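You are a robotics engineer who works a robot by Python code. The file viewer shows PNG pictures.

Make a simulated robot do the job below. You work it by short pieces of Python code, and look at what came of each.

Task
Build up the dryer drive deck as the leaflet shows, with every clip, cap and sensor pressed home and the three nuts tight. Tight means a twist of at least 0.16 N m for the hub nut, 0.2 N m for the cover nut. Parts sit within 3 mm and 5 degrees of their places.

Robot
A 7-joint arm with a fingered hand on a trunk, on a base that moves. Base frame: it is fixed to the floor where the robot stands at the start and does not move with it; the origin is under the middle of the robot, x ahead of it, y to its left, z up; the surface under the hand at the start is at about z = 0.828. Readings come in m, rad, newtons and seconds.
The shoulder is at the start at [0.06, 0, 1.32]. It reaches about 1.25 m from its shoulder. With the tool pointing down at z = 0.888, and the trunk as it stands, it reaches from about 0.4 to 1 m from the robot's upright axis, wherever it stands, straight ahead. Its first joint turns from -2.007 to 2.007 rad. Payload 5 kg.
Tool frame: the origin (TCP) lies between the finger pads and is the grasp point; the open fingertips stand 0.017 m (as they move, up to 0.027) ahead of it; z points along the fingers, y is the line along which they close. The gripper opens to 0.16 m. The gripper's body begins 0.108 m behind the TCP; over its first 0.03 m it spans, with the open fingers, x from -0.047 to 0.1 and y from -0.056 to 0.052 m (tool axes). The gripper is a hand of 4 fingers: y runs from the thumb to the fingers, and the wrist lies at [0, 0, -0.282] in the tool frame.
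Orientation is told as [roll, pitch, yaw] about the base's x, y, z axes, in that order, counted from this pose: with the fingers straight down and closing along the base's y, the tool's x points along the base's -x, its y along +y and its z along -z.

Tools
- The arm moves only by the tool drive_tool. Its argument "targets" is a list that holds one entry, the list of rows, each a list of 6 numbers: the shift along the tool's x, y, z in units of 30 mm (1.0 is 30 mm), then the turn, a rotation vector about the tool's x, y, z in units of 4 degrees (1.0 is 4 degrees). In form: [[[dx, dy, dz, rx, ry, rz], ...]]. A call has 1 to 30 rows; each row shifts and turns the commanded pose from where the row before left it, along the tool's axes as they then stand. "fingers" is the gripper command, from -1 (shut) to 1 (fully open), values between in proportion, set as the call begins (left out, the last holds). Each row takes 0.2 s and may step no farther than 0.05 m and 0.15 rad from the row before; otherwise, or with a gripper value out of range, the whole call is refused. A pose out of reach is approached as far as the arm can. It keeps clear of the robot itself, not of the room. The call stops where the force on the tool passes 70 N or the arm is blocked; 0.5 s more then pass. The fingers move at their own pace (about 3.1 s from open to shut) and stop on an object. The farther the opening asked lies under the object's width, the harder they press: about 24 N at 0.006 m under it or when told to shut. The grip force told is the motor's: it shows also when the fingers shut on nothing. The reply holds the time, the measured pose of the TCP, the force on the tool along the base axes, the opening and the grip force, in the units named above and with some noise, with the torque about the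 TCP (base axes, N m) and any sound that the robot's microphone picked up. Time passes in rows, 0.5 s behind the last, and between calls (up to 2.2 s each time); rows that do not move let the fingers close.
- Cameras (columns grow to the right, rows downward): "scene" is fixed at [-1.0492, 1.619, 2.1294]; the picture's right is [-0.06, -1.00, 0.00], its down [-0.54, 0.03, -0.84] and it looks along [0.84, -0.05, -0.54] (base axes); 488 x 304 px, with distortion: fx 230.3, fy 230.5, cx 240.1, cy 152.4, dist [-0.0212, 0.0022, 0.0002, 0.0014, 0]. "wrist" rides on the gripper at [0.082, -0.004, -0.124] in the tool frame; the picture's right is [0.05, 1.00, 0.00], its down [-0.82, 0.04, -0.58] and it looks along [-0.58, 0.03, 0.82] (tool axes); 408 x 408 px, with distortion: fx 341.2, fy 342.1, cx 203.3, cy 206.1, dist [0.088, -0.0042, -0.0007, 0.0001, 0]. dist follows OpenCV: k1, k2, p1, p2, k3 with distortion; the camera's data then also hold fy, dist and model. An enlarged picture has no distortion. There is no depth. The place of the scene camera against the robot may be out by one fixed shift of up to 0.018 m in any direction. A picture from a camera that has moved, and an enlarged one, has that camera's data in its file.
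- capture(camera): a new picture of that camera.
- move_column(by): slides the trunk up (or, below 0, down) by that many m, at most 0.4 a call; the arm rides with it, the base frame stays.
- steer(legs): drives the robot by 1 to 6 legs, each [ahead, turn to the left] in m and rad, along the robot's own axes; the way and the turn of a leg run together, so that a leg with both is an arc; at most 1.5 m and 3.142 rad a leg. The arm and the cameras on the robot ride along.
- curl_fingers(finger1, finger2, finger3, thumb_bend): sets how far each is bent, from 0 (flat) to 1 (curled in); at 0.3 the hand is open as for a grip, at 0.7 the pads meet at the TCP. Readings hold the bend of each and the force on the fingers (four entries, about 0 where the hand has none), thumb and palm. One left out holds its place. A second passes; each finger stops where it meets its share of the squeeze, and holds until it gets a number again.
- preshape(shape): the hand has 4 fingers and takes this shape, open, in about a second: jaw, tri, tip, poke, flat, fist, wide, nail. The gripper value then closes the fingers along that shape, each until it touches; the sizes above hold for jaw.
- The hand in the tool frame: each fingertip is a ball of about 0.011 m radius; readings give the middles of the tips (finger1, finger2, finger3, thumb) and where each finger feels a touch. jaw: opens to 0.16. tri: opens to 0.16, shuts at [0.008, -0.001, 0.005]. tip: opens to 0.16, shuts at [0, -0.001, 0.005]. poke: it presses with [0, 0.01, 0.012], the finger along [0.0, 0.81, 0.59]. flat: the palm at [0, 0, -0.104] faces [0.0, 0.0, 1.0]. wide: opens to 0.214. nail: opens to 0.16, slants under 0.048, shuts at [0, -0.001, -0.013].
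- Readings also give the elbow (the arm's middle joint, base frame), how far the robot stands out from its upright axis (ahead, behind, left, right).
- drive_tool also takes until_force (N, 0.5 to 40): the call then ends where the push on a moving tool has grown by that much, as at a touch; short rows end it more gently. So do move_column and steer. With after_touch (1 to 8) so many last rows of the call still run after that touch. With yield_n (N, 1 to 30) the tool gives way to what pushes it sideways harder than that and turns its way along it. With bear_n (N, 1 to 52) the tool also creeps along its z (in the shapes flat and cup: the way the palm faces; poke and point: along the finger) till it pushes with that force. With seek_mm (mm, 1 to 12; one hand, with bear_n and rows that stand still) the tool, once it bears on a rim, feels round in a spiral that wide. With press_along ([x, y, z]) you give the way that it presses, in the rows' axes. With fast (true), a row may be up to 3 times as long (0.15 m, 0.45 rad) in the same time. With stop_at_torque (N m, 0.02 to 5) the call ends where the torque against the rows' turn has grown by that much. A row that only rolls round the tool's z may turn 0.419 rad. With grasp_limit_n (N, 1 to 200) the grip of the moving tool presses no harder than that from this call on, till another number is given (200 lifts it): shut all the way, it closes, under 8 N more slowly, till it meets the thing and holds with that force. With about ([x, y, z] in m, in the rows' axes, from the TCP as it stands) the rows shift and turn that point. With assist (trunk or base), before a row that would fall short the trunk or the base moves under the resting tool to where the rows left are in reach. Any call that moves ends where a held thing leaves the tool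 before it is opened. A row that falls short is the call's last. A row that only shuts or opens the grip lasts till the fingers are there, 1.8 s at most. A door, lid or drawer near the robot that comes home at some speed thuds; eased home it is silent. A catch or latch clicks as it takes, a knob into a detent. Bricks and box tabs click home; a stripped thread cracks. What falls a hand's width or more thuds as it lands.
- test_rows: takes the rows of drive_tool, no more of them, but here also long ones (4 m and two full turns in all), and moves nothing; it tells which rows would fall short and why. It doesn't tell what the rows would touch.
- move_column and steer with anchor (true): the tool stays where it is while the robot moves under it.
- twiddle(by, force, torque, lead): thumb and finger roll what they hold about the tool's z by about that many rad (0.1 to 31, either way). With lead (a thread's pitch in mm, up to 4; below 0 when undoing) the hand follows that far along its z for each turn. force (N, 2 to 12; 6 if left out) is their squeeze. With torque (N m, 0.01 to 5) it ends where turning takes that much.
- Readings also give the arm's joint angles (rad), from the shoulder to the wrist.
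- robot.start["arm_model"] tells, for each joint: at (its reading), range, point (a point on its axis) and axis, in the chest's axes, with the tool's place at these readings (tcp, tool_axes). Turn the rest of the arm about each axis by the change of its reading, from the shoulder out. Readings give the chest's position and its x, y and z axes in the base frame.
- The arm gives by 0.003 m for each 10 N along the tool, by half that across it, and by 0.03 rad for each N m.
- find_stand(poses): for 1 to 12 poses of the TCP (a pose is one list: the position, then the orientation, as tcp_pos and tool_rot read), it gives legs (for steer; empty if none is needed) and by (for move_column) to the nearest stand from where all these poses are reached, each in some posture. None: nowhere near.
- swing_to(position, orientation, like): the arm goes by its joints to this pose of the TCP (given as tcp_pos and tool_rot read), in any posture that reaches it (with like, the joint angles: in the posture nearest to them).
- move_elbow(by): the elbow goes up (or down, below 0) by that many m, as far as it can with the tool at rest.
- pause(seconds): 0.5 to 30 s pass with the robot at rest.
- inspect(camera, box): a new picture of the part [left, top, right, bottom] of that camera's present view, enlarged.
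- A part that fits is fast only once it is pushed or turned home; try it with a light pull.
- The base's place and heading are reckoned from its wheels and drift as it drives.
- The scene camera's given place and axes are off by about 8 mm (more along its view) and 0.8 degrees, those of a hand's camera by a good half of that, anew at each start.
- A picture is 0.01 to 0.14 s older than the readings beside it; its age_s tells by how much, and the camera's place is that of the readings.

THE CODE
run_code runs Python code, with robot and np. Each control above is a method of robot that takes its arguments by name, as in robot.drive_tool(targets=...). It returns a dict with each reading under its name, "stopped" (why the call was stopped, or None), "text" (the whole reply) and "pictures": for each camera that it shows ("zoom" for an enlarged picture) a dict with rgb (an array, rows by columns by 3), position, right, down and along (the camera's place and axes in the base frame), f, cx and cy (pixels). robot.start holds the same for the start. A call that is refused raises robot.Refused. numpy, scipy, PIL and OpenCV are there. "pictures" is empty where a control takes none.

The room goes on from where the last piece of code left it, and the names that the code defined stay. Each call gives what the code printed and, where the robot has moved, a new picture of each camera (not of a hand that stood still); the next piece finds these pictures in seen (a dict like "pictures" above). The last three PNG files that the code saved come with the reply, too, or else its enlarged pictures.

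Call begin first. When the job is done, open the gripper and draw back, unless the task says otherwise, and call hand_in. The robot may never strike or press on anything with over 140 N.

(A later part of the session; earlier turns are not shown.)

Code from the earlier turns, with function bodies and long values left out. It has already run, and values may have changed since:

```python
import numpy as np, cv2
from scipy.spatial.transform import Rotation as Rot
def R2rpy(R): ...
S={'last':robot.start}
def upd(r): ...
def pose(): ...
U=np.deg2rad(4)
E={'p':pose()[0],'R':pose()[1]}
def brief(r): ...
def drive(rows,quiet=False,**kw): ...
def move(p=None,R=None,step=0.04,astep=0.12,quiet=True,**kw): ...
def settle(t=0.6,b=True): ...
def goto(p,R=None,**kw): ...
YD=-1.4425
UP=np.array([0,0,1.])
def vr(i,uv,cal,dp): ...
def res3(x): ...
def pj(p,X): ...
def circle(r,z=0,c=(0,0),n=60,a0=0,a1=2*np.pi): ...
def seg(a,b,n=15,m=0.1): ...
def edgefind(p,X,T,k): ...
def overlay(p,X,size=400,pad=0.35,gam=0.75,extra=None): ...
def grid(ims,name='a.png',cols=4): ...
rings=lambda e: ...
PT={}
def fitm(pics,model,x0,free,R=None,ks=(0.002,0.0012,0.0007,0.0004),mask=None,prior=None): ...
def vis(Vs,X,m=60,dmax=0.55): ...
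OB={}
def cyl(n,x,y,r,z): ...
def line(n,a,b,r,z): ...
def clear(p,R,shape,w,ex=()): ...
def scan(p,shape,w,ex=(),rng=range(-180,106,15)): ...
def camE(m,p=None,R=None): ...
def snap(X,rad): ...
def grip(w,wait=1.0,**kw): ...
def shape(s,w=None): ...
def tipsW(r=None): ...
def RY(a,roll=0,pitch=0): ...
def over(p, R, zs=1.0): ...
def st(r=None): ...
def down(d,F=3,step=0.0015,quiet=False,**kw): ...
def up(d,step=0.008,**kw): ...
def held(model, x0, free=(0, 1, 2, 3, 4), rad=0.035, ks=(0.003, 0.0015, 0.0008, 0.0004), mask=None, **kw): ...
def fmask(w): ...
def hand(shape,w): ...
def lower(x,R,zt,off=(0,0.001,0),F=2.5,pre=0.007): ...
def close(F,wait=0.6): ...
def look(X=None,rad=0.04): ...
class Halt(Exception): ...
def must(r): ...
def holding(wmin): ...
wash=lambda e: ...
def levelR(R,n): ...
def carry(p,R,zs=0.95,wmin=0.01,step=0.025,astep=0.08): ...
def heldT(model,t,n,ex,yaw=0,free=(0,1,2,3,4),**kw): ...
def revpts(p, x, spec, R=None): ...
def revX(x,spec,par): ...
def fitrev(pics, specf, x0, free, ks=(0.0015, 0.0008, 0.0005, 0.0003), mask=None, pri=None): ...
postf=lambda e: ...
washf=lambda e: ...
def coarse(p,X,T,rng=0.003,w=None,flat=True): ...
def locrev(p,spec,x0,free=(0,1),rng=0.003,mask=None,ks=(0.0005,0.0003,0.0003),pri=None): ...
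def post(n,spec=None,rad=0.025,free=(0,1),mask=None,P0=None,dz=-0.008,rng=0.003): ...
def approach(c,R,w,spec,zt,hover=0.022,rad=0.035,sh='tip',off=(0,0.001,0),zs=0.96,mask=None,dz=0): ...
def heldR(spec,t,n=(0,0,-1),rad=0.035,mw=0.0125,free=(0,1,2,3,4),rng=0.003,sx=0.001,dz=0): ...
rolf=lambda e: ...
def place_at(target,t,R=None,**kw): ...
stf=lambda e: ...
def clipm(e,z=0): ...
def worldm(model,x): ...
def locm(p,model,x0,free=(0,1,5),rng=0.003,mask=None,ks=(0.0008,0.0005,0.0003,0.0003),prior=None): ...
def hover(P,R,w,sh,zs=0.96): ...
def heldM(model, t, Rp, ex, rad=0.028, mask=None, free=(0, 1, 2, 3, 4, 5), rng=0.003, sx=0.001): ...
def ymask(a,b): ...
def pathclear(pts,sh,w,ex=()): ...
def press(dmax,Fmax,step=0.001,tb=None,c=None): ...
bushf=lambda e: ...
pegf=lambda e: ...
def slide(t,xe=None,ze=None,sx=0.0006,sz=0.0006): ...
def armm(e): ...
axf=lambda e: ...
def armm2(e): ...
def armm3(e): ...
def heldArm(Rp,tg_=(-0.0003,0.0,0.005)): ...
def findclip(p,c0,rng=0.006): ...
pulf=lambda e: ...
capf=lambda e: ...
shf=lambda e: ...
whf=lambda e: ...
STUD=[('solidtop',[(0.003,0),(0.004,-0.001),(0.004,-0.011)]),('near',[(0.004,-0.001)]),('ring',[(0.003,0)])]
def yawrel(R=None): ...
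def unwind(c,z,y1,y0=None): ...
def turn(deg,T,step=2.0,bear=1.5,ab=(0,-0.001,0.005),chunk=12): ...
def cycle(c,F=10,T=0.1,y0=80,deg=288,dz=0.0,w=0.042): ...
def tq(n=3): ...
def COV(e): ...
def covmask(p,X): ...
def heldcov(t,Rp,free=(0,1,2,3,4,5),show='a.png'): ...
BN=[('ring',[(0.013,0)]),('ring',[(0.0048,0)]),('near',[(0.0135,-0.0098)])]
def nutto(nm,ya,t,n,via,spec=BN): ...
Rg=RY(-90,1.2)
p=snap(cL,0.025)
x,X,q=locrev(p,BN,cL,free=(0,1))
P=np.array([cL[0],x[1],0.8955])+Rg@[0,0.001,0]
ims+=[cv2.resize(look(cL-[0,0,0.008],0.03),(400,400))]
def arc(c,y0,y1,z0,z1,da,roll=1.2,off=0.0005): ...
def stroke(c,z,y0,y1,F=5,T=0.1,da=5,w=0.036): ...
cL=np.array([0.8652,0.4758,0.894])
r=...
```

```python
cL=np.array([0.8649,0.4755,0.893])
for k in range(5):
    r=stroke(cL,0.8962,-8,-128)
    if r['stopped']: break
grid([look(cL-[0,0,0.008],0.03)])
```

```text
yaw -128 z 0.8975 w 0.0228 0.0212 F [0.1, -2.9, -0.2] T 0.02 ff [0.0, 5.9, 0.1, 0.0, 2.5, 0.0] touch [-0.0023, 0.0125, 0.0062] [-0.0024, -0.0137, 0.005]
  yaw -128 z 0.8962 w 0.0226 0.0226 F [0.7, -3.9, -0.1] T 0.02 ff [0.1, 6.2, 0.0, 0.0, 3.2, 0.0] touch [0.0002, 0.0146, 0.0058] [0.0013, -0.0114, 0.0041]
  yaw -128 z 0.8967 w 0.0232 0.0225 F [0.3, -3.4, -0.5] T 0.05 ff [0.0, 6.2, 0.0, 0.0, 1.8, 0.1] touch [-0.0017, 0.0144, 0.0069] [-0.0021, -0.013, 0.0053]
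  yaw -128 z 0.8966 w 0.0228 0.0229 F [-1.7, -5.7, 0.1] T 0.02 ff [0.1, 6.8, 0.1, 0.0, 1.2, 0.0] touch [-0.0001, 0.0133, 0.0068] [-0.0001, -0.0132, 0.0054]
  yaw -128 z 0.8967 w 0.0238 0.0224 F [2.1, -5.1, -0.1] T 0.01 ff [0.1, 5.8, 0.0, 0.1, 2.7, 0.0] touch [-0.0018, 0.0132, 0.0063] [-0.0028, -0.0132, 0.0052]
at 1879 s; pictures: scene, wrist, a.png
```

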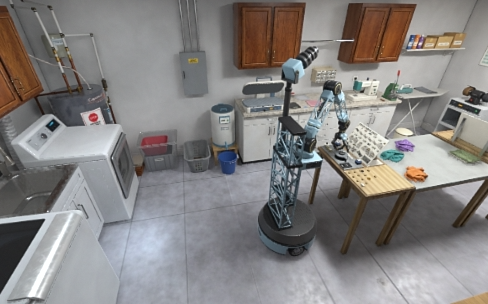

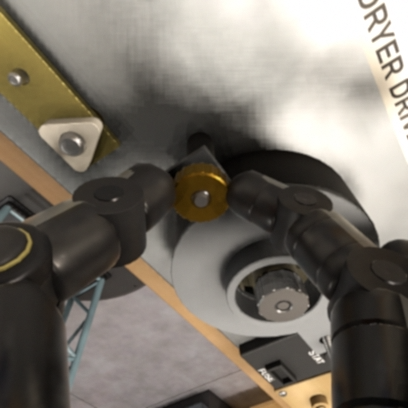

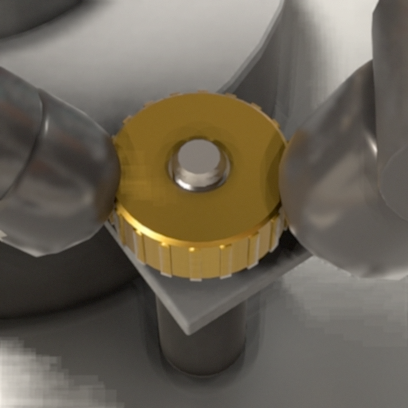

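```python
_arc=arc
def arc(c,y0,y1,z0,z1,da,roll=1.2,off=0.0015): return _arc(c,y0,y1,z0,z1,da,roll,off)
for k in range(3):
    r=stroke(cL,0.8958,-8,-128,T=0.08,da=4)
    if r['stopped']: break
print(tq(3))
grid([look(cL-[0,0,0.008],0.03)])
```

```text
yaw -128 z 0.896 w 0.0218 0.0218 F [0.4, -3.5, 0.2] T 0.02 ff [0.0, 6.3, 0.0, 0.0, 3.0, 0.1] touch [-0.0004, 0.0117, 0.0073] [0.0014, -0.015, 0.0045]
  yaw -128 z 0.8953 w 0.0215 0.0225 F [-1.6, -2.7, -0.1] T 0.04 ff [0.1, 6.3, 0.0, 0.0, 2.6, 0.0] touch [-0.0008, 0.0121, 0.006] [0.0008, -0.0157, 0.0057]
  yaw -128 z 0.8971 w 0.0216 0.0214 F [-1.2, -2.7, 0.1] T 0.01 ff [0.0, 6.1, 0.0, 0.0, 3.0, 0.0] touch [-0.0006, 0.0123, 0.0068] [-0.0002, -0.0141, 0.0063]
[-0.017  0.     0.027]
at 1928 s; pictures: scene, wrist, a.png
```

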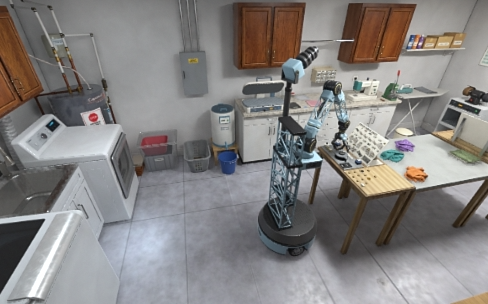

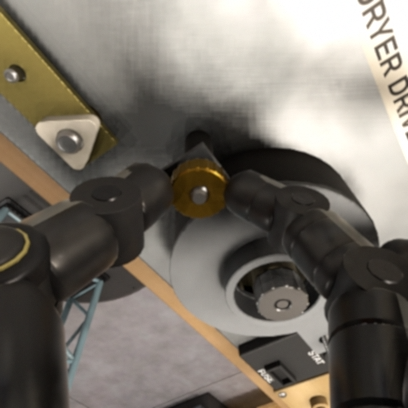

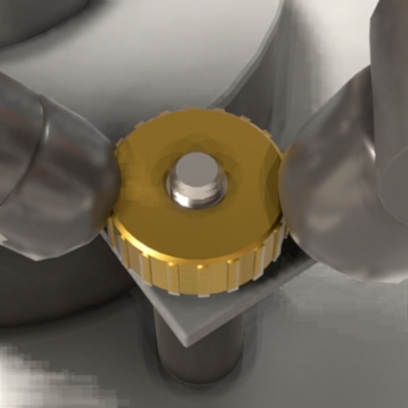

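```python
grip(0.036,0.5); must(drive(arc(cL,-128,-90,0.8958,0.897,7.5),quiet=True)); settle(); drive(arc(cL,-90,-90,0.897,0.897,5),quiet=True)
r=down(0.0045,3,step=0.001); st()
cL[:2]=[0.8649,0.4752]
for k in range(5):
    r=stroke(cL,0.8925,-66,-116,F=16,T=0.15,da=2)
    T=tq(3); print('   T',T)
    if r['stopped'] or T[2]>0.12: break
grid([look(cL-[0,0,0.008],0.03)])
```

```text
t 1933.4 pos [0.8667, 0.4759, 0.8929] rot [0.021, 0.004, -3.013] F [0.2, -0.2, -1.2] T [-0.01, 0.01, -0.03] w 0.0364 g 0.1  
  w 0.0364 g 0.1 ff [0.0, 0.0, 0.0, 0.1, 0.1, 0.1] tips [0.0001, 0.029, 0.0061] [0.0004, -0.0306, 0.0046] F [0.2, -0.2, -1.2] touch None tcp [0.8667, 0.4759, 0.8929]
  yaw -116 z 0.8925 w 0.0213 0.0211 F [3.3, -0.1, -1.1] T 0.02 ff [0.1, 15.0, 0.0, 0.1, 15.5, 0.1] touch [-0.0018, 0.012, 0.0062] [0.0007, -0.0148, 0.004]
   T [-0.017 -0.02   0.037]
  yaw -116 z 0.8927 w 0.0219 0.0214 F [0.9, 3.5, -0.5] T 0.06 ff [0.0, 12.8, 0.0, 0.0, 16.1, 0.0] touch [-0.0005, 0.0122, 0.0063] [-0.0004, -0.014, 0.0035]
   T [-0.013  0.007  0.077]
t 1973.8 pos [0.8604, 0.475, 0.8922] rot [0.017, 0.003, 3.08] F [-3.4, 1.1, 0.3] T [0.0, -0.01, 0.1] w 0.0221 g 16.2 STOP stopped in row 19: the torque grew by the amount asked; the commanded pose is now the measured one
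   > touch: [-, [0.001, 0.0122, 0.005], -, [0.0031, -0.0139, 0.0039]]
   > stopped in row 19: the torque grew by the amount asked; the commanded pose is now the measured one
  yaw -101 z 0.8922 w 0.0228 0.0221 F [-3.4, 1.1, 0.3] T 0.1 ff [0.1, 13.6, 0.1, 0.0, 15.3, 0.0] touch [0.001, 0.0122, 0.005] [0.0031, -0.0139, 0.0039]
   T [-0.033  0.01   0.117]
at 1975 s; pictures: scene, wrist, a.png
```

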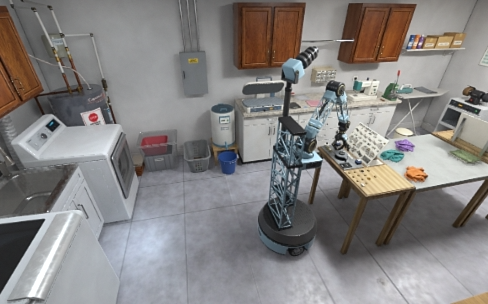

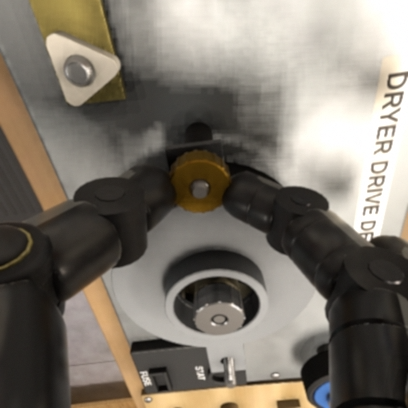

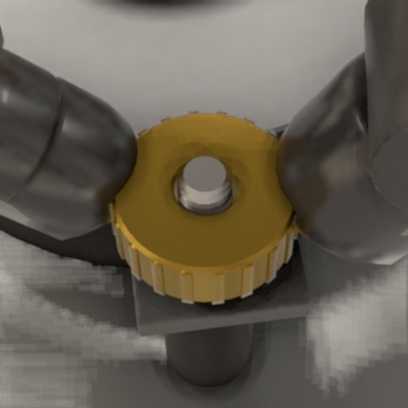

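```python
def finaltight(c,z,y0,y1,Tgoal=0.28,F=24,da=4):
    grip(0.036,0.6); ya=yawrel()
    must(drive(arc(c,ya,ya,z,z,5),quiet=True)); must(drive(arc(c,ya,y0,z,z,7.5),quiet=True)); settle(); drive(arc(c,y0,y0,z,z,5),quiet=True); settle(0.5,False)
    T0=tq(4)[2]; close(F,0.8); a=y0
    while a-da>=y1-1e-6:
        must(drive(arc(c,a,a-da,z,z,2),quiet=True)); a-=da
        T=tq(3)[2]; L=S['last']; print('  ',a,'T',T,'F',L['mean force'],'w',L['width'],L['touch'][1],L['touch'][3],L['tcp_pos'])
        if T>Tgoal-0.04:
            T=tq(5)[2]; print('   again',T)
            if T>Tgoal-0.015: break
    print('free was',T0); return T
cL[:2]=[0.8652,0.4755]
T=finaltight(cL,0.8925,-68,-116)
grid([look(cL-[0,0,0.008],0.03)])
```

```text
w 0.0208 g 23.6 ff [0.0, 22.2, 0.1, 0.0, 21.6, 0.1] tips [0.0007, 0.0191, 0.0053] [0.0006, -0.0244, 0.0039] F [1.76, 0.05, 0.17] touch [None, [-0.0003, 0.0117, 0.0064], None, [-0.0007, -0.0143, 0.0041]] tcp [0.8653, 0.4735, 0.8921]
   -72 T -0.017 F [-0.65, 0.37, -0.11] w 0.0209 [0.0007, 0.0123, 0.0055] [-0.0015, -0.0145, 0.004] [0.8653, 0.4735, 0.8923]
   -76 T 0.04 F [-1.09, -0.38, -0.01] w 0.0207 [0.0012, 0.011, 0.0071] [-0.0008, -0.0155, 0.0041] [0.8665, 0.474, 0.8922]
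   -80 T 0.1 F [1.69, -0.54, -0.15] w 0.0203 [0.0011, 0.0106, 0.0053] [-0.0003, -0.0147, 0.0037] [0.8662, 0.4751, 0.8907]
   -84 T 0.137 F [-1.47, 0.2, 0.07] w 0.0203 [-0.0004, 0.0106, 0.0058] [0.0004, -0.015, 0.0044] [0.8663, 0.4738, 0.8929]
   -88 T 0.163 F [1.4, 0.0, 0.04] w 0.0203 [-0.0004, 0.0112, 0.0061] [0.0004, -0.015, 0.0047] [0.8659, 0.4738, 0.893]
   -92 T 0.173 F [-0.96, 0.65, -0.08] w 0.0203 [0.0001, 0.0105, 0.006] [0.0001, -0.0146, 0.0041] [0.8661, 0.4738, 0.893]
   -96 T 0.163 F [1.62, 0.27, 0.13] w 0.0203 [-0.0002, 0.0105, 0.0052] [-0.0003, -0.0148, 0.0041] [0.8656, 0.4742, 0.8924]
   -100 T 0.193 F [2.14, 0.01, 0.32] w 0.0203 [-0.0005, 0.0109, 0.0061] [0.0011, -0.0152, 0.0043] [0.8654, 0.4742, 0.8923]
   -104 T 0.217 F [-1.22, 0.42, 0.37] w 0.0203 [-0.0011, 0.0105, 0.0062] [0.0012, -0.0143, 0.004] [0.8655, 0.4741, 0.8923]
   -108 T 0.21 F [1.74, -0.21, 0.34] w 0.0203 [-0.0009, 0.011, 0.006] [0.0009, -0.0148, 0.0041] [0.8652, 0.4741, 0.8924]
   -112 T 0.23 F [2.06, 0.06, 0.11] w 0.0207 [-0.001, 0.0109, 0.0062] [0.0008, -0.0148, 0.0042] [0.8641, 0.4741, 0.8933]
   -116 T 0.23 F [2.38, -0.07, 0.09] w 0.0207 [-0.0009, 0.0113, 0.0052] [0.0012, -0.0153, 0.0041] [0.8638, 0.4742, 0.8934]
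free was -0.01
at 2011 s; pictures: scene, wrist, a.png
```

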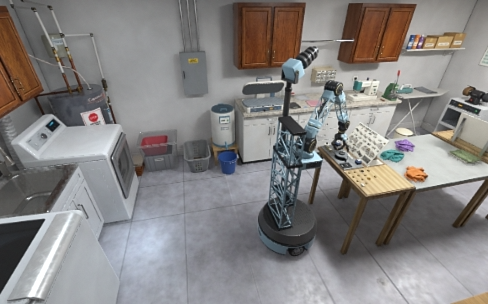

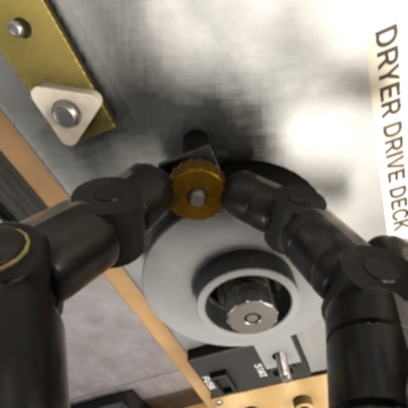

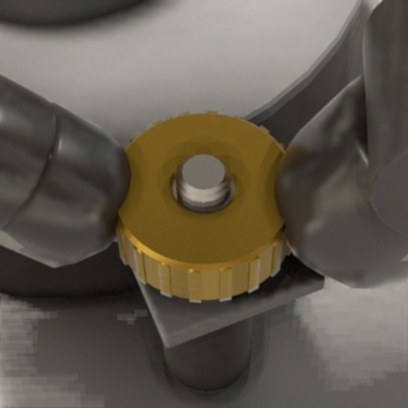

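```python
T=finaltight(cL,0.8925,-68,-116,Tgoal=0.29)
grid([look(cL-[0,0,0.008],0.03)])
```

```text
w 0.0231 g 24.0 ff [0.1, 20.4, 0.1, 0.0, 21.2, 0.0] tips [0.0003, 0.0193, 0.0064] [0.0002, -0.0233, 0.0034] F [-1.22, 0.3, -0.05] touch [None, [0.0013, 0.0118, 0.0056], None, [-0.0004, -0.0149, 0.0045]] tcp [0.8659, 0.4741, 0.8919]
   -72 T 0.05 F [-0.16, 0.66, -0.16] w 0.0231 [0.0017, 0.0114, 0.0052] [-0.0011, -0.0151, 0.0041] [0.866, 0.4742, 0.892]
   -76 T 0.07 F [-0.76, 0.6, 0.34] w 0.0226 [0.0007, 0.0105, 0.004] [0.0009, -0.0144, 0.0038] [0.8662, 0.4742, 0.8921]
   -80 T 0.133 F [-0.28, 0.71, 0.2] w 0.023 [-0.0003, 0.0117, 0.0049] [0.0001, -0.0152, 0.004] [0.8659, 0.4742, 0.8922]
   -84 T 0.227 F [-0.21, 0.47, 0.0] w 0.0231 [0.0, 0.0113, 0.005] [0.0003, -0.0152, 0.004] [0.8646, 0.4738, 0.8925]
   -88 T 0.257 F [-0.39, 0.71, -0.03] w 0.0231 [-0.0023, 0.0122, 0.0052] [0.0009, -0.015, 0.0043] [0.8648, 0.4739, 0.8926]
   again 0.26
   -92 T 0.277 F [-0.17, 0.57, 0.34] w 0.0227 [-0.002, 0.0118, 0.0052] [0.0009, -0.0143, 0.0041] [0.8649, 0.474, 0.8928]
   again 0.24
   -96 T 0.157 F [-1.09, 1.23, 0.19] w 0.0229 [0.0004, 0.0124, 0.004] [0.0024, -0.0149, 0.0038] [0.8637, 0.4749, 0.8926]
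   -100 T 0.067 F [-6.02, 2.89, 0.35] w 0.0228 [0.002, 0.012, 0.0045] [0.0025, -0.0151, 0.0024] [0.8616, 0.4747, 0.8922]
   -104 T 0.183 F [-7.78, 3.6, 0.21] w 0.0229 [0.0015, 0.0111, 0.0049] [0.0027, -0.0151, 0.0028] [0.8615, 0.4743, 0.8906]
   -108 T 0.177 F [-7.75, 3.84, -0.02] w 0.0229 [0.0012, 0.0111, 0.0049] [0.0032, -0.0147, 0.0025] [0.8612, 0.4751, 0.8915]
   -112 T 0.273 F [-8.07, 3.66, -0.01] w 0.0229 [0.0006, 0.0117, 0.0045] [0.0021, -0.0135, 0.0034] [0.8612, 0.4755, 0.8918]
   again 0.258
   -116 T 0.093 F [-3.15, 4.81, -0.19] w 0.0229 [0.0, 0.0125, 0.0053] [0.0002, -0.0146, 0.0031] [0.8619, 0.4744, 0.893]
free was -0.01
at 2056 s; pictures: scene, wrist, a.png
```

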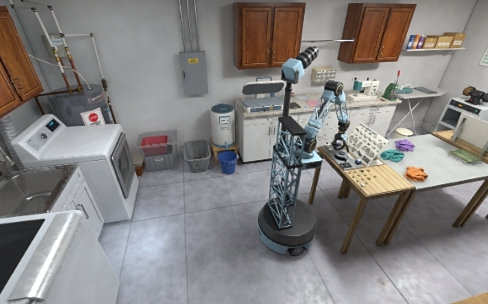

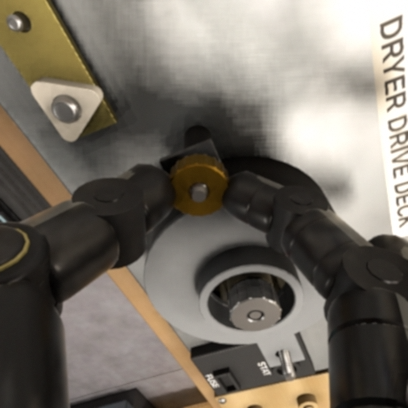

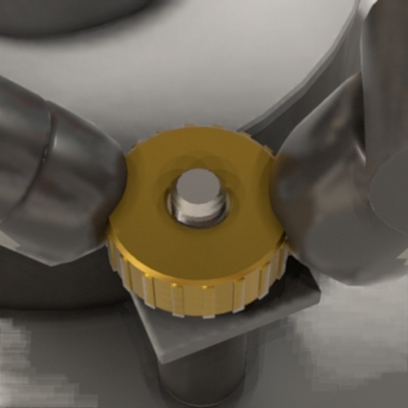

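```python
grip(0.042,1.0); st(); must(up(0.03,step=0.008)); settle()
ims=[look(cL-[0,0,0.01],0.03)]
OB['DnutL']=[(0.865,0.4757,0.014,0.891)]
scan([*PT['nut1'][:2],0.8285],'nail',0.034,ex=['nut1'],rng=range(-250,106,10))
scan([*PT['nut1'][:2],0.847],'tip',0.034,ex=['nut1'],rng=range(-250,106,10))
for k,v in OB.items():
    if not k.startswith('D'): print(k,np.round(v[0],4),len(v))
grid(ims)
```

```text
w 0.0427 g 0.1 ff [0.0, 0.0, 0.0, 0.0, 0.0, 0.0] tips [0.0001, 0.0325, 0.0062] [0.0006, -0.0345, 0.0044] F [0.19, 0.11, 0.04] touch None tcp [0.8619, 0.4745, 0.8928]
-250:-12.0 fuse/f1 | -240:-2.6 fuse/f3 | -230:-12.0 fuse/f3 | -220:-11.1 fuse/f3 | -210:-0.6 blk2/thumb | -200:-3.4 blk2/thumb | -190:-4.0 blk2/thumb | -180:-4.2 blk2/thumb | -170:-3.7 blk2/thumb | -160:-0.2 blk2/thumb | -150:6.3 blk2/thumb | -140:12.2 peg_red2/thumb | -130:7.3 peg_st1/thumb | -120:1.0 peg_st1/thumb | -110:-3.4 peg_st1/thumb | -100:-4.8 peg_st1/thumb | -90:-5.1 peg_rol2/f1 | -80:2.0 peg_st1/thumb | -70:2.4 peg_rol2/f3 | -60:-5.9 peg_rol2/f3 | -50:-8.5 peg_rol1/f1 | -40:3.3 peg_st2/thumb | -30:-12.0 stat/f1 | -20:-12.0 stat/f1 | -10:-11.2 blk1/f1 | 0:-5.4 stat/f3 | 10:-12.0 stat/f3 | 20:-10.1 stat/f3 | 30:-2.5 peg_red2/f1 | 40:-9.4 peg_red1/f3 | 50:-11.4 peg1/f1 | 60:-5.6 peg_red2/f3 | 70:-12.0 peg2/f1 | 80:-9.9 peg1/f3 | 90:-0.9 peg_st1/f2 | 100:-12.0 fuse/f1
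-250:-7.3 fuse/f1 | -240:-1.3 fuse/f3 | -230:-12.0 fuse/f3 | -220:-6.4 fuse/f3 | -210:8.9 fuse/f3 | -200:7.1 blk2/thumb | -190:6.0 blk2/thumb | -180:5.8 blk2/thumb | -170:6.3 blk2/thumb | -160:8.3 blk2/thumb | -150:11.8 blk2/thumb | -140:16.3 blk2/thumb | -130:12.1 peg_st1/thumb | -120:8.4 peg_st1/thumb | -110:6.0 peg_st1/thumb | -100:-1.9 peg_rol2/f1 | -90:-4.2 peg_rol2/f1 | -80:5.8 peg_rol2/f1 | -70:2.8 peg_rol2/f3 | -60:-5.0 peg_rol2/f3 | -50:0.5 peg_rol2/f3 | -40:5.3 stat/f1 | -30:-12.0 stat/f1 | -20:-12.0 stat/f1 | -10:-2.2 stat/f1 | 0:-4.9 stat/f3 | 10:-12.0 stat/f3 | 20:-9.6 stat/f3 | 30:-0.8 peg_red2/f1 | 40:4.4 peg1/f1 | 50:-0.2 peg_red2/f3 | 60:-3.3 peg_red2/f3 | 70:-5.6 peg2/f1 | 80:-1.6 peg2/f1 | 90:0.8 fuse/f1 | 100:-12.0 fuse/f1
nut1 [0.4344 0.3742 0.0135 0.8421] 1
peg_red1 [0.5469 0.445  0.0095 0.837 ] 2
peg_red2 [0.4924 0.438  0.0095 0.837 ] 2
peg_st1 [0.438  0.4309 0.0095 0.837 ] 2
peg_st2 [0.3864 0.4243 0.0095 0.837 ] 2
peg_rol1 [0.5548 0.305  0.009  0.8395] 1
peg_rol2 [0.4657 0.2935 0.009  0.8395] 1
stat [0.5375 0.377  0.013  0.856 ] 1
blk1 [0.5565 0.372  0.005  0.838 ] 10
blk2 [0.489 0.365 0.005 0.838] 10
fuse [0.344 0.476 0.009 0.855] 7
blk3 [0.35  0.468 0.005 0.836] 9
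peg0 [0.5396 0.5013 0.0095 0.837 ] 2
peg1 [0.4803 0.4934 0.0095 0.837 ] 2
peg2 [0.4211 0.4858 0.0095 0.837 ] 2
housing [0.8457 0.4661 0.003  0.872 ] 72
block [0.6264 0.4429 0.009  0.845 ] 76
at 2062 s; pictures: scene, wrist, a.png
```

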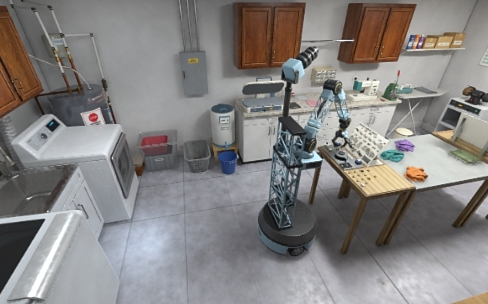

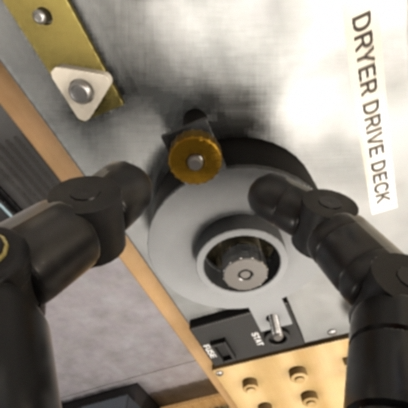

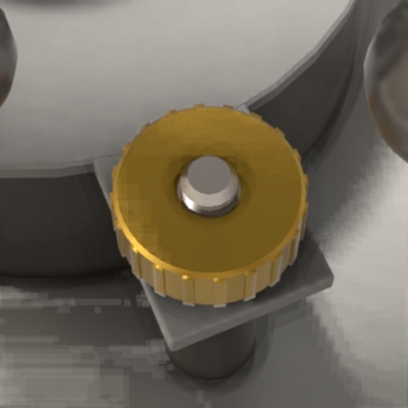

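```python
cR=np.array([0.7105,0.4556,0.893])
print(OB['DpostR'])
print('nail .881'); scan([*cR[:2],0.881],'nail',0.027,ex=['DstudR'],rng=range(-270,121,10))
print('tip .8962'); scan([*cR[:2],0.8962],'tip',0.027,ex=['DstudR'],rng=range(-270,121,10))
print('tip .8925'); scan([*cR[:2],0.8925],'tip',0.027,ex=['DstudR'],rng=list(range(-120,-55,5))+list(range(55,126,5)))
must(move([*E['p'][:2],0.96],step=0.03)); shape('nail'); 
Rg=RY(-140,2.5)
x,p,X,q=approach([*PT['nut1'][:2],0.842],Rg,0.040,BN,0.828,hover=0.03,rad=0.03,sh='nail',off=(0,0.002,0))
grid([overlay(p,X)]); xn=x.copy()
```

```text
[(np.float64(0.6553), np.float64(0.3599), 0.006, np.float64(0.8915)), (np.float64(0.6553), np.float64(0.3599), 0.01, 0.842), (np.float64(0.6553), np.float64(0.3599), 0.016, 0.845), (np.float64(0.6553), np.float64(0.3599), 0.0305, 0.871), (np.float64(0.6553), np.float64(0.3599), 0.014, 0.877), (np.float64(0.6553), np.float64(0.3599), 0.016, 0.885)]
nail .881
-270:8.8 Dcover/f2 | -260:8.6 Dcover/f2 | -250:8.4 Dcover/f2 | -240:7.1 Dcover/thumb | -230:5.8 Dcover/thumb | -220:5.5 Dcover/thumb | -210:2.6 Dcover/thumb | -200:-2.8 Dcover/thumb | -190:-4.6 Dcover/thumb | -180:-5.2 Dcover/thumb | -170:-4.7 Dcover/thumb | -160:-6.0 DpostR/f1 | -150:-12.0 DpostR/f1 | -140:-12.0 DpostR/f1 | -130:-6.0 DpostR/f1 | -120:-11.9 DpostR/f3 | -110:-12.0 DpostR/f3 | -100:-7.3 DpostR/f3 | -90:-2.3 DpostR/f3 | -80:8.9 Dcover/thumb | -70:8.5 Dcover/f2 | -60:-3.4 Dcover/f1 | -50:-11.0 Dcover/f1 | -40:-11.0 Dcover/f1 | -30:-11.0 Dcover/f1 | -20:-12.0 Dcover/f1 | -10:-12.0 Dcover/f1 | 0:-11.0 Dcover/f1 | 10:-12.0 Dcover/f3 | 20:-12.0 Dcover/f3 | 30:-11.0 Dcover/f3 | 40:-11.0 Dcover/f3 | 50:-11.0 Dcover/f3 | 60:-4.3 Dcover/f3 | 70:8.1 Dcover/f2 | 80:8.6 Dcover/f2 | 90:8.8 Dcover/f2 | 100:8.6 Dcover/f2 | 110:8.4 Dcover/f2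 | 120:7.1 Dcover/thumb
tip .8962
-270:6.5 Dcover/f2 | -260:6.2 Dcover/f2 | -250:6.1 Dcover/f2 | -240:5.0 Dcover/thumb | -230:3.5 Dcover/thumb | -220:3.2 Dcover/thumb | -210:3.2 Dcover/thumb | -200:3.2 Dcover/thumb | -190:3.2 Dcover/thumb | -180:3.2 Dcover/thumb | -170:3.2 Dcover/thumb | -160:3.2 Dcover/thumb | -150:-4.8 DpostR/f1 | -140:-5.7 DpostR/f1 | -130:2.2 DpostR/f1 | -120:-3.6 DpostR/f3 | -110:-9.0 DpostR/f3 | -100:-3.4 DpostR/f3 | -90:7.0 Dcover/f2 | -80:6.7 Dcover/f2 | -70:6.2 Dcover/f2 | -60:5.1 Dcover/f2 | -50:3.8 Dcover/f2 | -40:1.8 Dcover/f1 | -30:-9.8 Dcover/f1 | -20:-11.8 Dcover/f1 | -10:-11.8 Dcover/f1 | 0:-5.8 Dcover/f1 | 10:-11.8 Dcover/f3 | 20:-11.8 Dcover/f3 | 30:-10.4 Dcover/f3 | 40:1.0 Dcover/f3 | 50:3.7 Dcover/f2 | 60:4.7 Dcover/f2 | 70:5.7 Dcover/f2 | 80:6.2 Dcover/f2 | 90:6.5 Dcover/f2 | 100:6.2 Dcover/f2 | 110:6.1 Dcover/f2 | 120:5.0 Dcover/thumb
tip .8925
-120:-6.5 DpostR/f3 | -115:-9.0 DpostR/f3 | -110:-9.1 DpostR/f3 | -105:-8.5 DpostR/f3 | -100:-6.1 DpostR/f3 | -95:1.8 DpostR/f3 | -90:4.2 Dcover/f2 | -85:4.2 Dcover/f2 | -80:3.9 Dcover/f2 | -75:3.6 Dcover/f2 | -70:3.2 Dcover/f2 | -65:2.6 Dcover/f2 | -60:2.0 Dcover/f2 | 55:0.5 Dcover/f3 | 60:1.5 Dcover/f2 | 65:2.1 Dcover/f2 | 70:2.7 Dcover/f2 | 75:3.0 Dcover/f2 | 80:3.3 Dcover/f2 | 85:3.6 Dcover/f2 | 90:3.6 Dcover/f2 | 95:3.5 Dcover/f2 | 100:3.4 Dcover/f2 | 105:3.2 Dcover/f2 | 110:3.1 Dcover/f2 | 115:3.0 Dcover/f2 | 120:1.7 Dcover/thumb | 125:0.7 Dcover/thumb
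  off [0.84 0.85 0.  ] (0.73, 108) w 0.0393 q [0.18, 0.634, -0.253, 2.025, 0.278, 0.475, 0.26]
at 2073 s; pictures: scene, wrist, a.png
```

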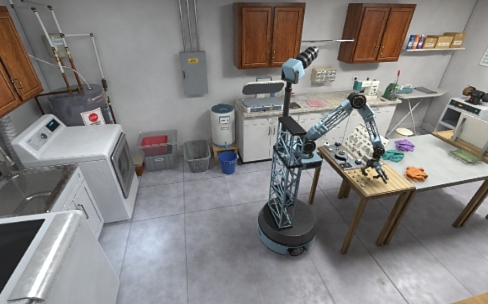

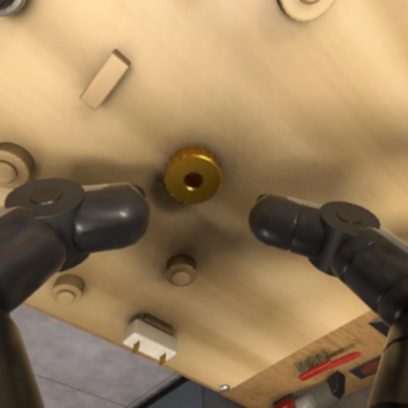

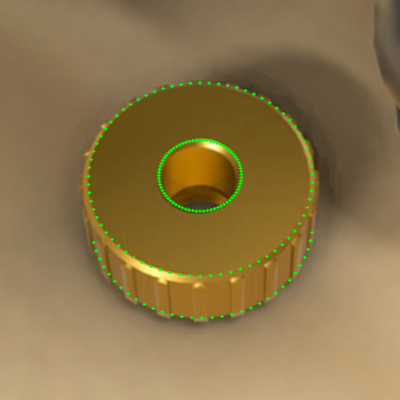

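```python
grip(0.034,0.8)
r=lower(xn,Rg,0.825,off=(0,0.0015,0)); up(0.0006); 
close(5,0.8); print(S['last']['fingertips'])
up(0.008,step=0.002); settle(0.8,False); st()
t0=E['R'].T@(np.array([xn[0],xn[1],0.850])-E['p']); print(t0)
t,n,x,p,X=heldR(BN,t0,E['R'].T@UP,rad=0.025,mw=0.011)
for k in range(2):
    settle(3,False); st(); t,n,x,p,X=heldR(BN,t,n,rad=0.025,mw=0.011)
grid([overlay(p,X)])
```

```text
t 2079.1 pos [0.4333, 0.3736, 0.8278] rot [0.045, -0.003, 2.398] F [-0.2, -0.7, 1.1] T [0.04, -0.06, -0.05] w 0.0338 g 0.0 STOP stopped in row 7: the force on the tool changed by as much as was asked; the commanded pose now lies on the row's line, as far along as the tool got
   > touch: [-, -, -, [0.0002, -0.03, -0.0018]]
   > stopped in row 7: the force on the tool changed by as much as was asked; the commanded pose now lies on the row's line, as far along as the tool got
  w 0.0338 g 0.0 ff [0.0, 0.1, 0.1, 0.0, 0.7, 0.0] tips [-0.0001, 0.0268, -0.0117] [0.0004, -0.0297, -0.0141] F [-0.2, -0.7, 1.1] touch [None, None, None, [0.0002, -0.03, -0.0018]] tcp [0.4333, 0.3736, 0.8278]
  w 0.0217 g 5.5 ff [1.4, 4.4, 2.1, 0.0, 4.4, 0.1] tips [-0.0006, 0.0204, -0.0118] [0.0009, -0.0246, -0.0144] F [-1.07, -1.07, 2.94] touch [[0.0302, 0.1067, 0.0082], [0.0009, 0.0127, -0.0125], [-0.0299, 0.105, 0.0078], [-0.0007, -0.014, -0.0132]] tcp [0.4336, 0.3721, 0.8301]
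[[0.0306, 0.1074, -0.0016], [-0.0006, 0.0204, -0.0118], [-0.0302, 0.1057, -0.0008], [0.0009, -0.0246, -0.0144]]
  w 0.0217 g 5.5 ff [0.0, 4.3, 0.0, 0.0, 4.4, 0.1] tips [-0.0006, 0.0204, -0.0118] [0.0009, -0.0246, -0.0144] F [0.12, 0.32, -0.32] touch [None, [0.0017, 0.0127, -0.0119], None, [-0.001, -0.0136, -0.0137]] tcp [0.4318, 0.3732, 0.8348]
[ 0.00044772 -0.00178487 -0.01369089]
  held at [ -1.03  -0.86 -11.85] normal(tool) [-0.01   0.019 -1.   ] tilt deg 1.2 (0.86, 79)
  w 0.0217 g 4.9 ff [0.0, 4.4, 0.0, 0.0, 4.4, 0.0] tips [-0.0006, 0.0204, -0.0118] [0.0009, -0.0246, -0.0144] F [-0.05, -0.1, -0.55] touch [None, [0.0013, 0.0112, -0.0115], None, [-0.0011, -0.014, -0.0136]] tcp [0.4318, 0.3732, 0.8348]
  held at [ -1.06  -0.85 -11.82] normal(tool) [-0.009  0.018 -1.   ] tilt deg 1.1 (0.95, 80)
  w 0.0217 g 4.9 ff [0.0, 4.4, 0.0, 0.0, 4.4, 0.0] tips [-0.0006, 0.0204, -0.0118] [0.0009, -0.0246, -0.0144] F [0.09, 0.06, -0.37] touch [None, [0.0011, 0.0116, -0.0123], None, [-0.0014, -0.0135, -0.0126]] tcp [0.4318, 0.3732, 0.8348]
  held at [ -1.11  -0.86 -11.75] normal(tool) [-0.008  0.018 -1.   ] tilt deg 1.2 (0.95, 75)
at 2090 s; pictures: scene, wrist, a.png
```

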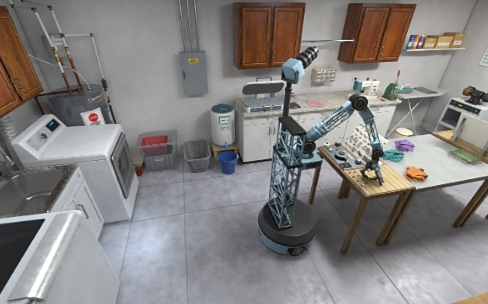

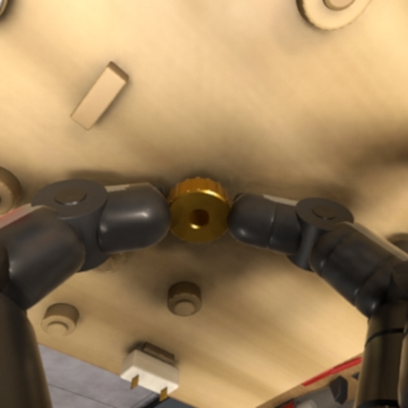

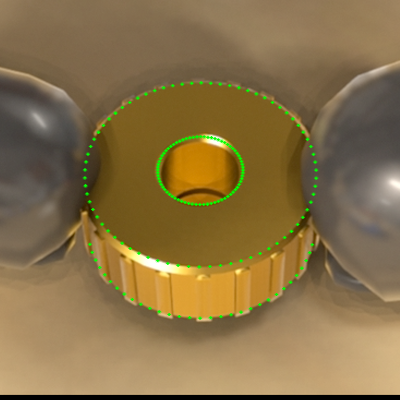

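```python
def yawrel(R=None):
    R=E['R'] if R is None else R
    a=np.degrees(R2rpy(R)[2]-YD); q7=S['last']['joint angles'][6]
    a=(a+260)%360-260
    if q7>1.5 and a>0: a-=360
    if q7<-1.5 and a<-150: a+=360
    return a
Rn=levelR(RY(-250),n)
must(move([*E['p'][:2],0.935],step=0.015)); holding(0.019)
must(move([0.57,0.43,0.935],levelR(RY(-195),n),step=0.025,astep=0.08)); holding(0.019)
P=np.array([cR[0],cR[1],0.893+0.014+0.029])-Rn@t
must(move([P[0],P[1],0.935],Rn,step=0.025,astep=0.08)); holding(0.019); must(goto(P,Rn,step=0.008)); st(); print(S['last']['joint angles'])
c,p,X=post('studR',STUD,0.022,dz=-0.004); ims=[overlay(p,X)]
t,n,x,p,X=heldR(BN,t,n,rad=0.025,mw=0.011); print(slide(t,xe=-0.0002,ze=-0.0125))
ims.append(overlay(p,X)); grid(ims); OB.pop('nut1')
```

```text
w 0.022 g 5.5 ff [0.1, 4.5, 0.0, 0.0, 4.5, 0.0] tips [-0.0002, 0.021, -0.0109] [0.0001, -0.0252, -0.0155] F [-0.03, -0.06, -0.29] touch [None, [0.0012, 0.012, -0.0124], None, [-0.0009, -0.0139, -0.0143]] tcp [0.7095, 0.4553, 0.9245]
[-0.747, 0.538, -0.759, 2.192, 0.621, 0.661, 2.346]
   studR off [-0.4   0.54  0.  ] (0.86, 113)
  held at [ -0.61  -0.65 -12.69] normal(tool) [-0.007  0.062 -0.998] tilt deg 3.6 (0.93, 71)
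[-0.00055587 -0.00064833 -0.01276821]
at 2100 s; pictures: scene, wrist, a.png
```

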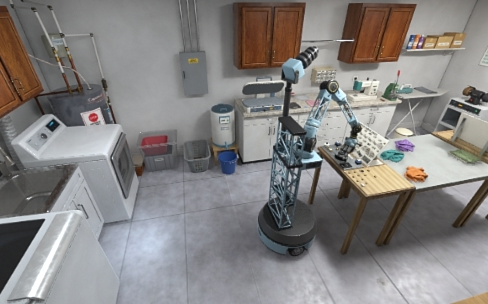

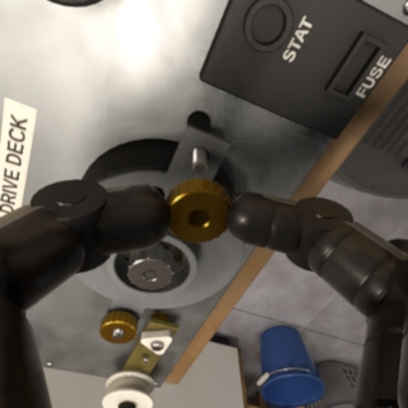

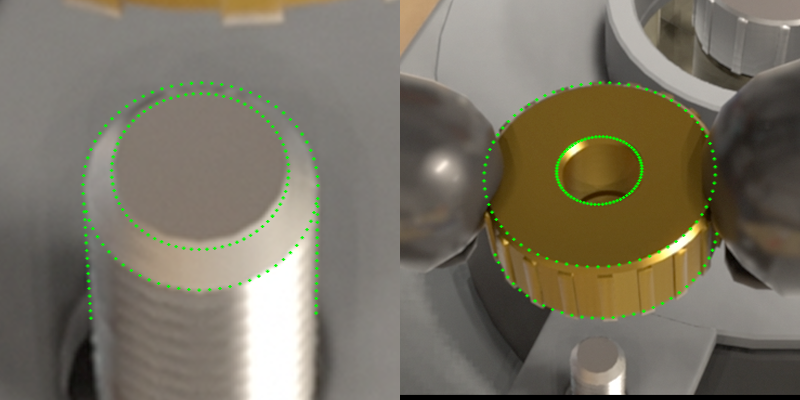

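```python
t=np.array([-0.0005,-0.00065,-0.0128]); tb=t-0.014*n
Rn=levelR(RY(-250),n)
place_at(c+[0.0002,0,0.003],tb,Rn,step=0.006); st()
r=down(0.018,2.5,step=0.001); settle(0.6,False); st(); print('nut bottom',E['p']+E['R']@tb)
grid([look(E['p']+E['R']@t-[0,0,0.008],0.03)])
```

```text
w 0.022 g 4.9 ff [0.0, 4.5, 0.1, 0.0, 4.5, 0.1] tips [-0.0002, 0.021, -0.0109] [0.0001, -0.0252, -0.0155] F [0.3, -0.05, -0.52] touch [None, [0.001, 0.0121, -0.0115], None, [-0.0019, -0.0141, -0.0141]] tcp [0.709, 0.4574, 0.8966]
t 2106.0 pos [0.7099, 0.4579, 0.8833] rot [0.055, -0.007, 0.478] F [-0.9, -0.4, -1.3] T [-0.03, -0.02, 0.02] w 0.022 g 5.0 STOP stopped in row 17: the force on the tool changed by as much as was asked; the commanded pose now lies on the row's line, as far along as the tool got
   > touch: [-, [0.001, 0.0132, -0.0123], -, [-0.0007, -0.0142, -0.0129]]
   > stopped in row 17: the force on the tool changed by as much as was asked; the commanded pose now lies on the row's line, as far along as the tool got
  w 0.022 g 4.8 ff [0.1, 4.9, 0.1, 0.0, 3.7, 0.0] tips [0.0007, 0.0203, -0.012] [0.0005, -0.0244, -0.0145] F [-0.82, 1.03, -1.36] touch [None, [0.0011, 0.013, -0.0122], None, [-0.0009, -0.014, -0.0134]] tcp [0.7099, 0.4578, 0.8833]
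nut bottom [0.71093067 0.45680884 0.88203812]
at 2107 s; pictures: scene, wrist, a.png
```

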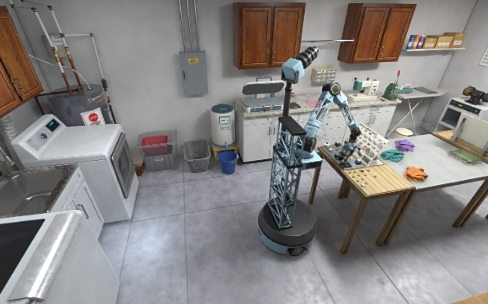

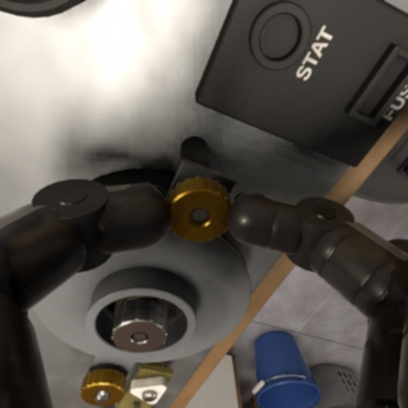

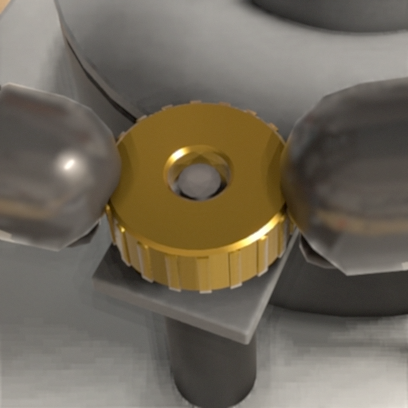

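```python
grip(0.044,1.0); st(); must(up(0.04,step=0.01)); shape('tip'); grip(0.036,1.0)
cR=np.array([0.7107,0.4565,0.895])
must(goto(np.array([cR[0],cR[1],0.910])+RY(-250)@[0,0.0015,0],RY(-250,1.2),step=0.01))
p=snap(cR,0.025); x,X,q=locrev(p,BN,cR,free=(0,1)); print(x,q); grid([overlay(p,X)])
print(robot.test_rows(targets=[[list(map(float,r_)) for r_ in arc(cR,-250,-300,0.91,0.895,5)]])['text'])
```

```text
w 0.0416 g 0.0 ff [0.1, 0.0, 0.1, 0.0, 0.1, 0.0] tips [-0.0006, 0.0325, -0.0119] [0.0002, -0.0351, -0.0135] F [0.22, 0.03, -0.16] touch None tcp [0.7093, 0.4565, 0.8826]
[0.71166386 0.4568064  0.895      0.         0.        ] (0.89, 91)
every row is in reach
fingertips at the last pose, as now bent (base frame): [[0.731, 0.583, 0.911], [0.722, 0.483, 0.888], [0.786, 0.559, 0.909], [0.699, 0.429, 0.889]]
at 2118 s; pictures: scene, wrist, a.png
```

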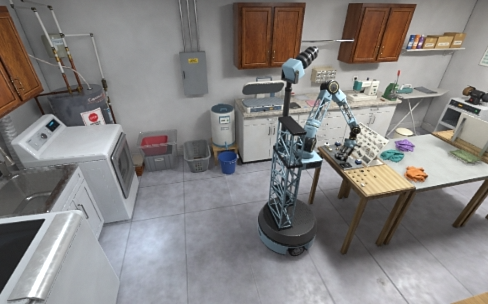

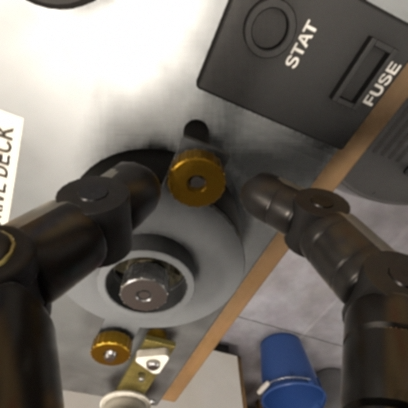

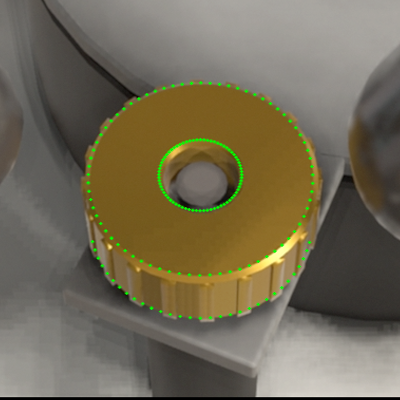

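```python
cR=np.array([0.7108,0.4563,0.895])
down(0.012,3,step=0.002,quiet=True)
for k in range(4):
    r=stroke(cR,0.898-0.0003*k,-168,-292,T=0.1)
    print('     ',S['last']['tcp_pos'],S['last']['joint angles'])
    if r['stopped']: break
grid([look(cR-[0,0,0.008],0.03)])
```

```text
yaw -292 z 0.8967 w 0.0231 0.0229 F [-1.7, -2.8, 0.9] T 0.03 ff [0.0, 3.5, 0.0, 0.0, 6.5, 0.1] touch [-0.0012, 0.012, 0.0054] [0.0011, -0.0144, 0.0039]
      [0.7112, 0.4562, 0.8967] [-0.848, 0.661, -0.895, 2.203, 0.855, 0.702, 2.88]
  yaw -292 z 0.8981 w 0.0223 0.0216 F [-0.6, -1.4, 0.2] T 0.02 ff [0.1, 4.8, 0.0, 0.1, 4.8, 0.0] touch [-0.0007, 0.012, 0.0062] [0.0002, -0.0142, 0.0036]
      [0.7108, 0.4574, 0.8981] [-0.852, 0.665, -0.902, 2.203, 0.866, 0.705, 2.875]
  yaw -292 z 0.8968 w 0.0198 0.0196 F [0.4, 0.1, 0.8] T -0.01 ff [0.0, 5.5, 0.0, 0.1, 5.3, 0.0] touch [-0.0001, 0.0117, 0.0071] [0.0003, -0.0137, 0.0049]
      [0.7104, 0.4574, 0.8968] [-0.845, 0.661, -0.894, 2.204, 0.86, 0.702, 2.875]
  yaw -292 z 0.8979 w 0.023 0.023 F [-0.3, 0.5, -0.5] T 0.02 ff [0.1, 4.7, 0.0, 0.0, 4.4, 0.1] touch [-0.0014, 0.0116, 0.0063] [0.0011, -0.0149, 0.0045]
      [0.7096, 0.4565, 0.8979] [-0.853, 0.667, -0.902, 2.204, 0.866, 0.703, 2.876]
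at 2176 s; pictures: scene, wrist, a.png
```

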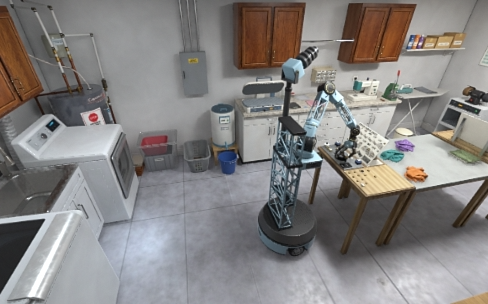

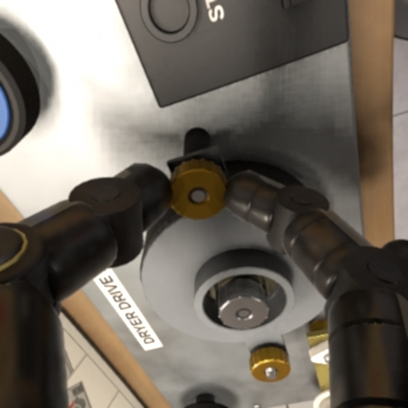

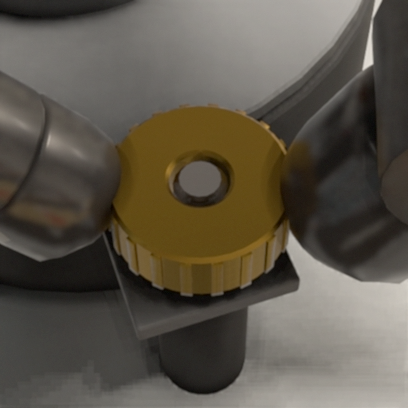

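```python
for k in range(8):
    r=stroke(cR,max(0.8968-0.0003*k,0.8958),-168,-292,T=0.08)
    if r['stopped']: break
print(tq(3))
grid([look(cR-[0,0,0.008],0.03)])
```

```text
yaw -292 z 0.895 w 0.0224 0.0224 F [-1.2, 1.0, 0.6] T -0.02 ff [0.0, 5.3, 0.0, 0.0, 4.2, 0.1] touch [-0.0009, 0.0127, 0.0057] [0.0002, -0.0149, 0.0036]
  yaw -292 z 0.8964 w 0.0216 0.0215 F [0.2, 2.3, 0.9] T 0.06 ff [0.0, 5.7, 0.0, 0.0, 3.5, 0.1] touch [-0.0003, 0.0125, 0.006] [0.0008, -0.0135, 0.0049]
  yaw -292 z 0.8949 w 0.0219 0.0221 F [1.7, 1.5, -1.0] T 0.06 ff [0.0, 5.6, 0.0, 0.1, 4.0, 0.0] touch [-0.0012, 0.0109, 0.0061] [0.0017, -0.0141, 0.0045]
  yaw -292 z 0.8976 w 0.0221 0.0213 F [1.1, 1.4, -0.8] T 0.03 ff [0.0, 5.7, 0.1, 0.1, 3.6, 0.0] touch [-0.0007, 0.0107, 0.0065] [0.0005, -0.0156, 0.004]
  yaw -292 z 0.8958 w 0.022 0.022 F [0.0, 2.6, 0.6] T 0.04 ff [0.0, 5.9, 0.0, 0.0, 2.8, 0.1] touch [-0.0008, 0.0113, 0.0067] [0.0005, -0.0149, 0.005]
  yaw -292 z 0.8948 w 0.0217 0.0217 F [2.9, 0.6, 0.4] T 0.07 ff [0.0, 5.7, 0.0, 0.0, 4.7, 0.1] touch [-0.0015, 0.0118, 0.0061] [0.001, -0.0136, 0.0044]
  yaw -292 z 0.896 w 0.0233 0.0229 F [-1.1, 3.9, 0.8] T 0.08 ff [0.0, 6.3, 0.0, 0.1, 2.1, 0.0] touch [-0.0027, 0.0122, 0.006] [-0.0024, -0.0148, 0.0056]
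  yaw -292 z 0.8956 w 0.0248 0.0228 F [-3.1, 4.3, 0.4] T 0.07 ff [0.1, 6.1, 0.0, 0.0, 2.0, 0.0] touch [-0.0019, 0.0121, 0.0059] [-0.002, -0.0151, 0.0049]
[0.023 0.    0.017]
at 2297 s; pictures: scene, wrist, a.png
```

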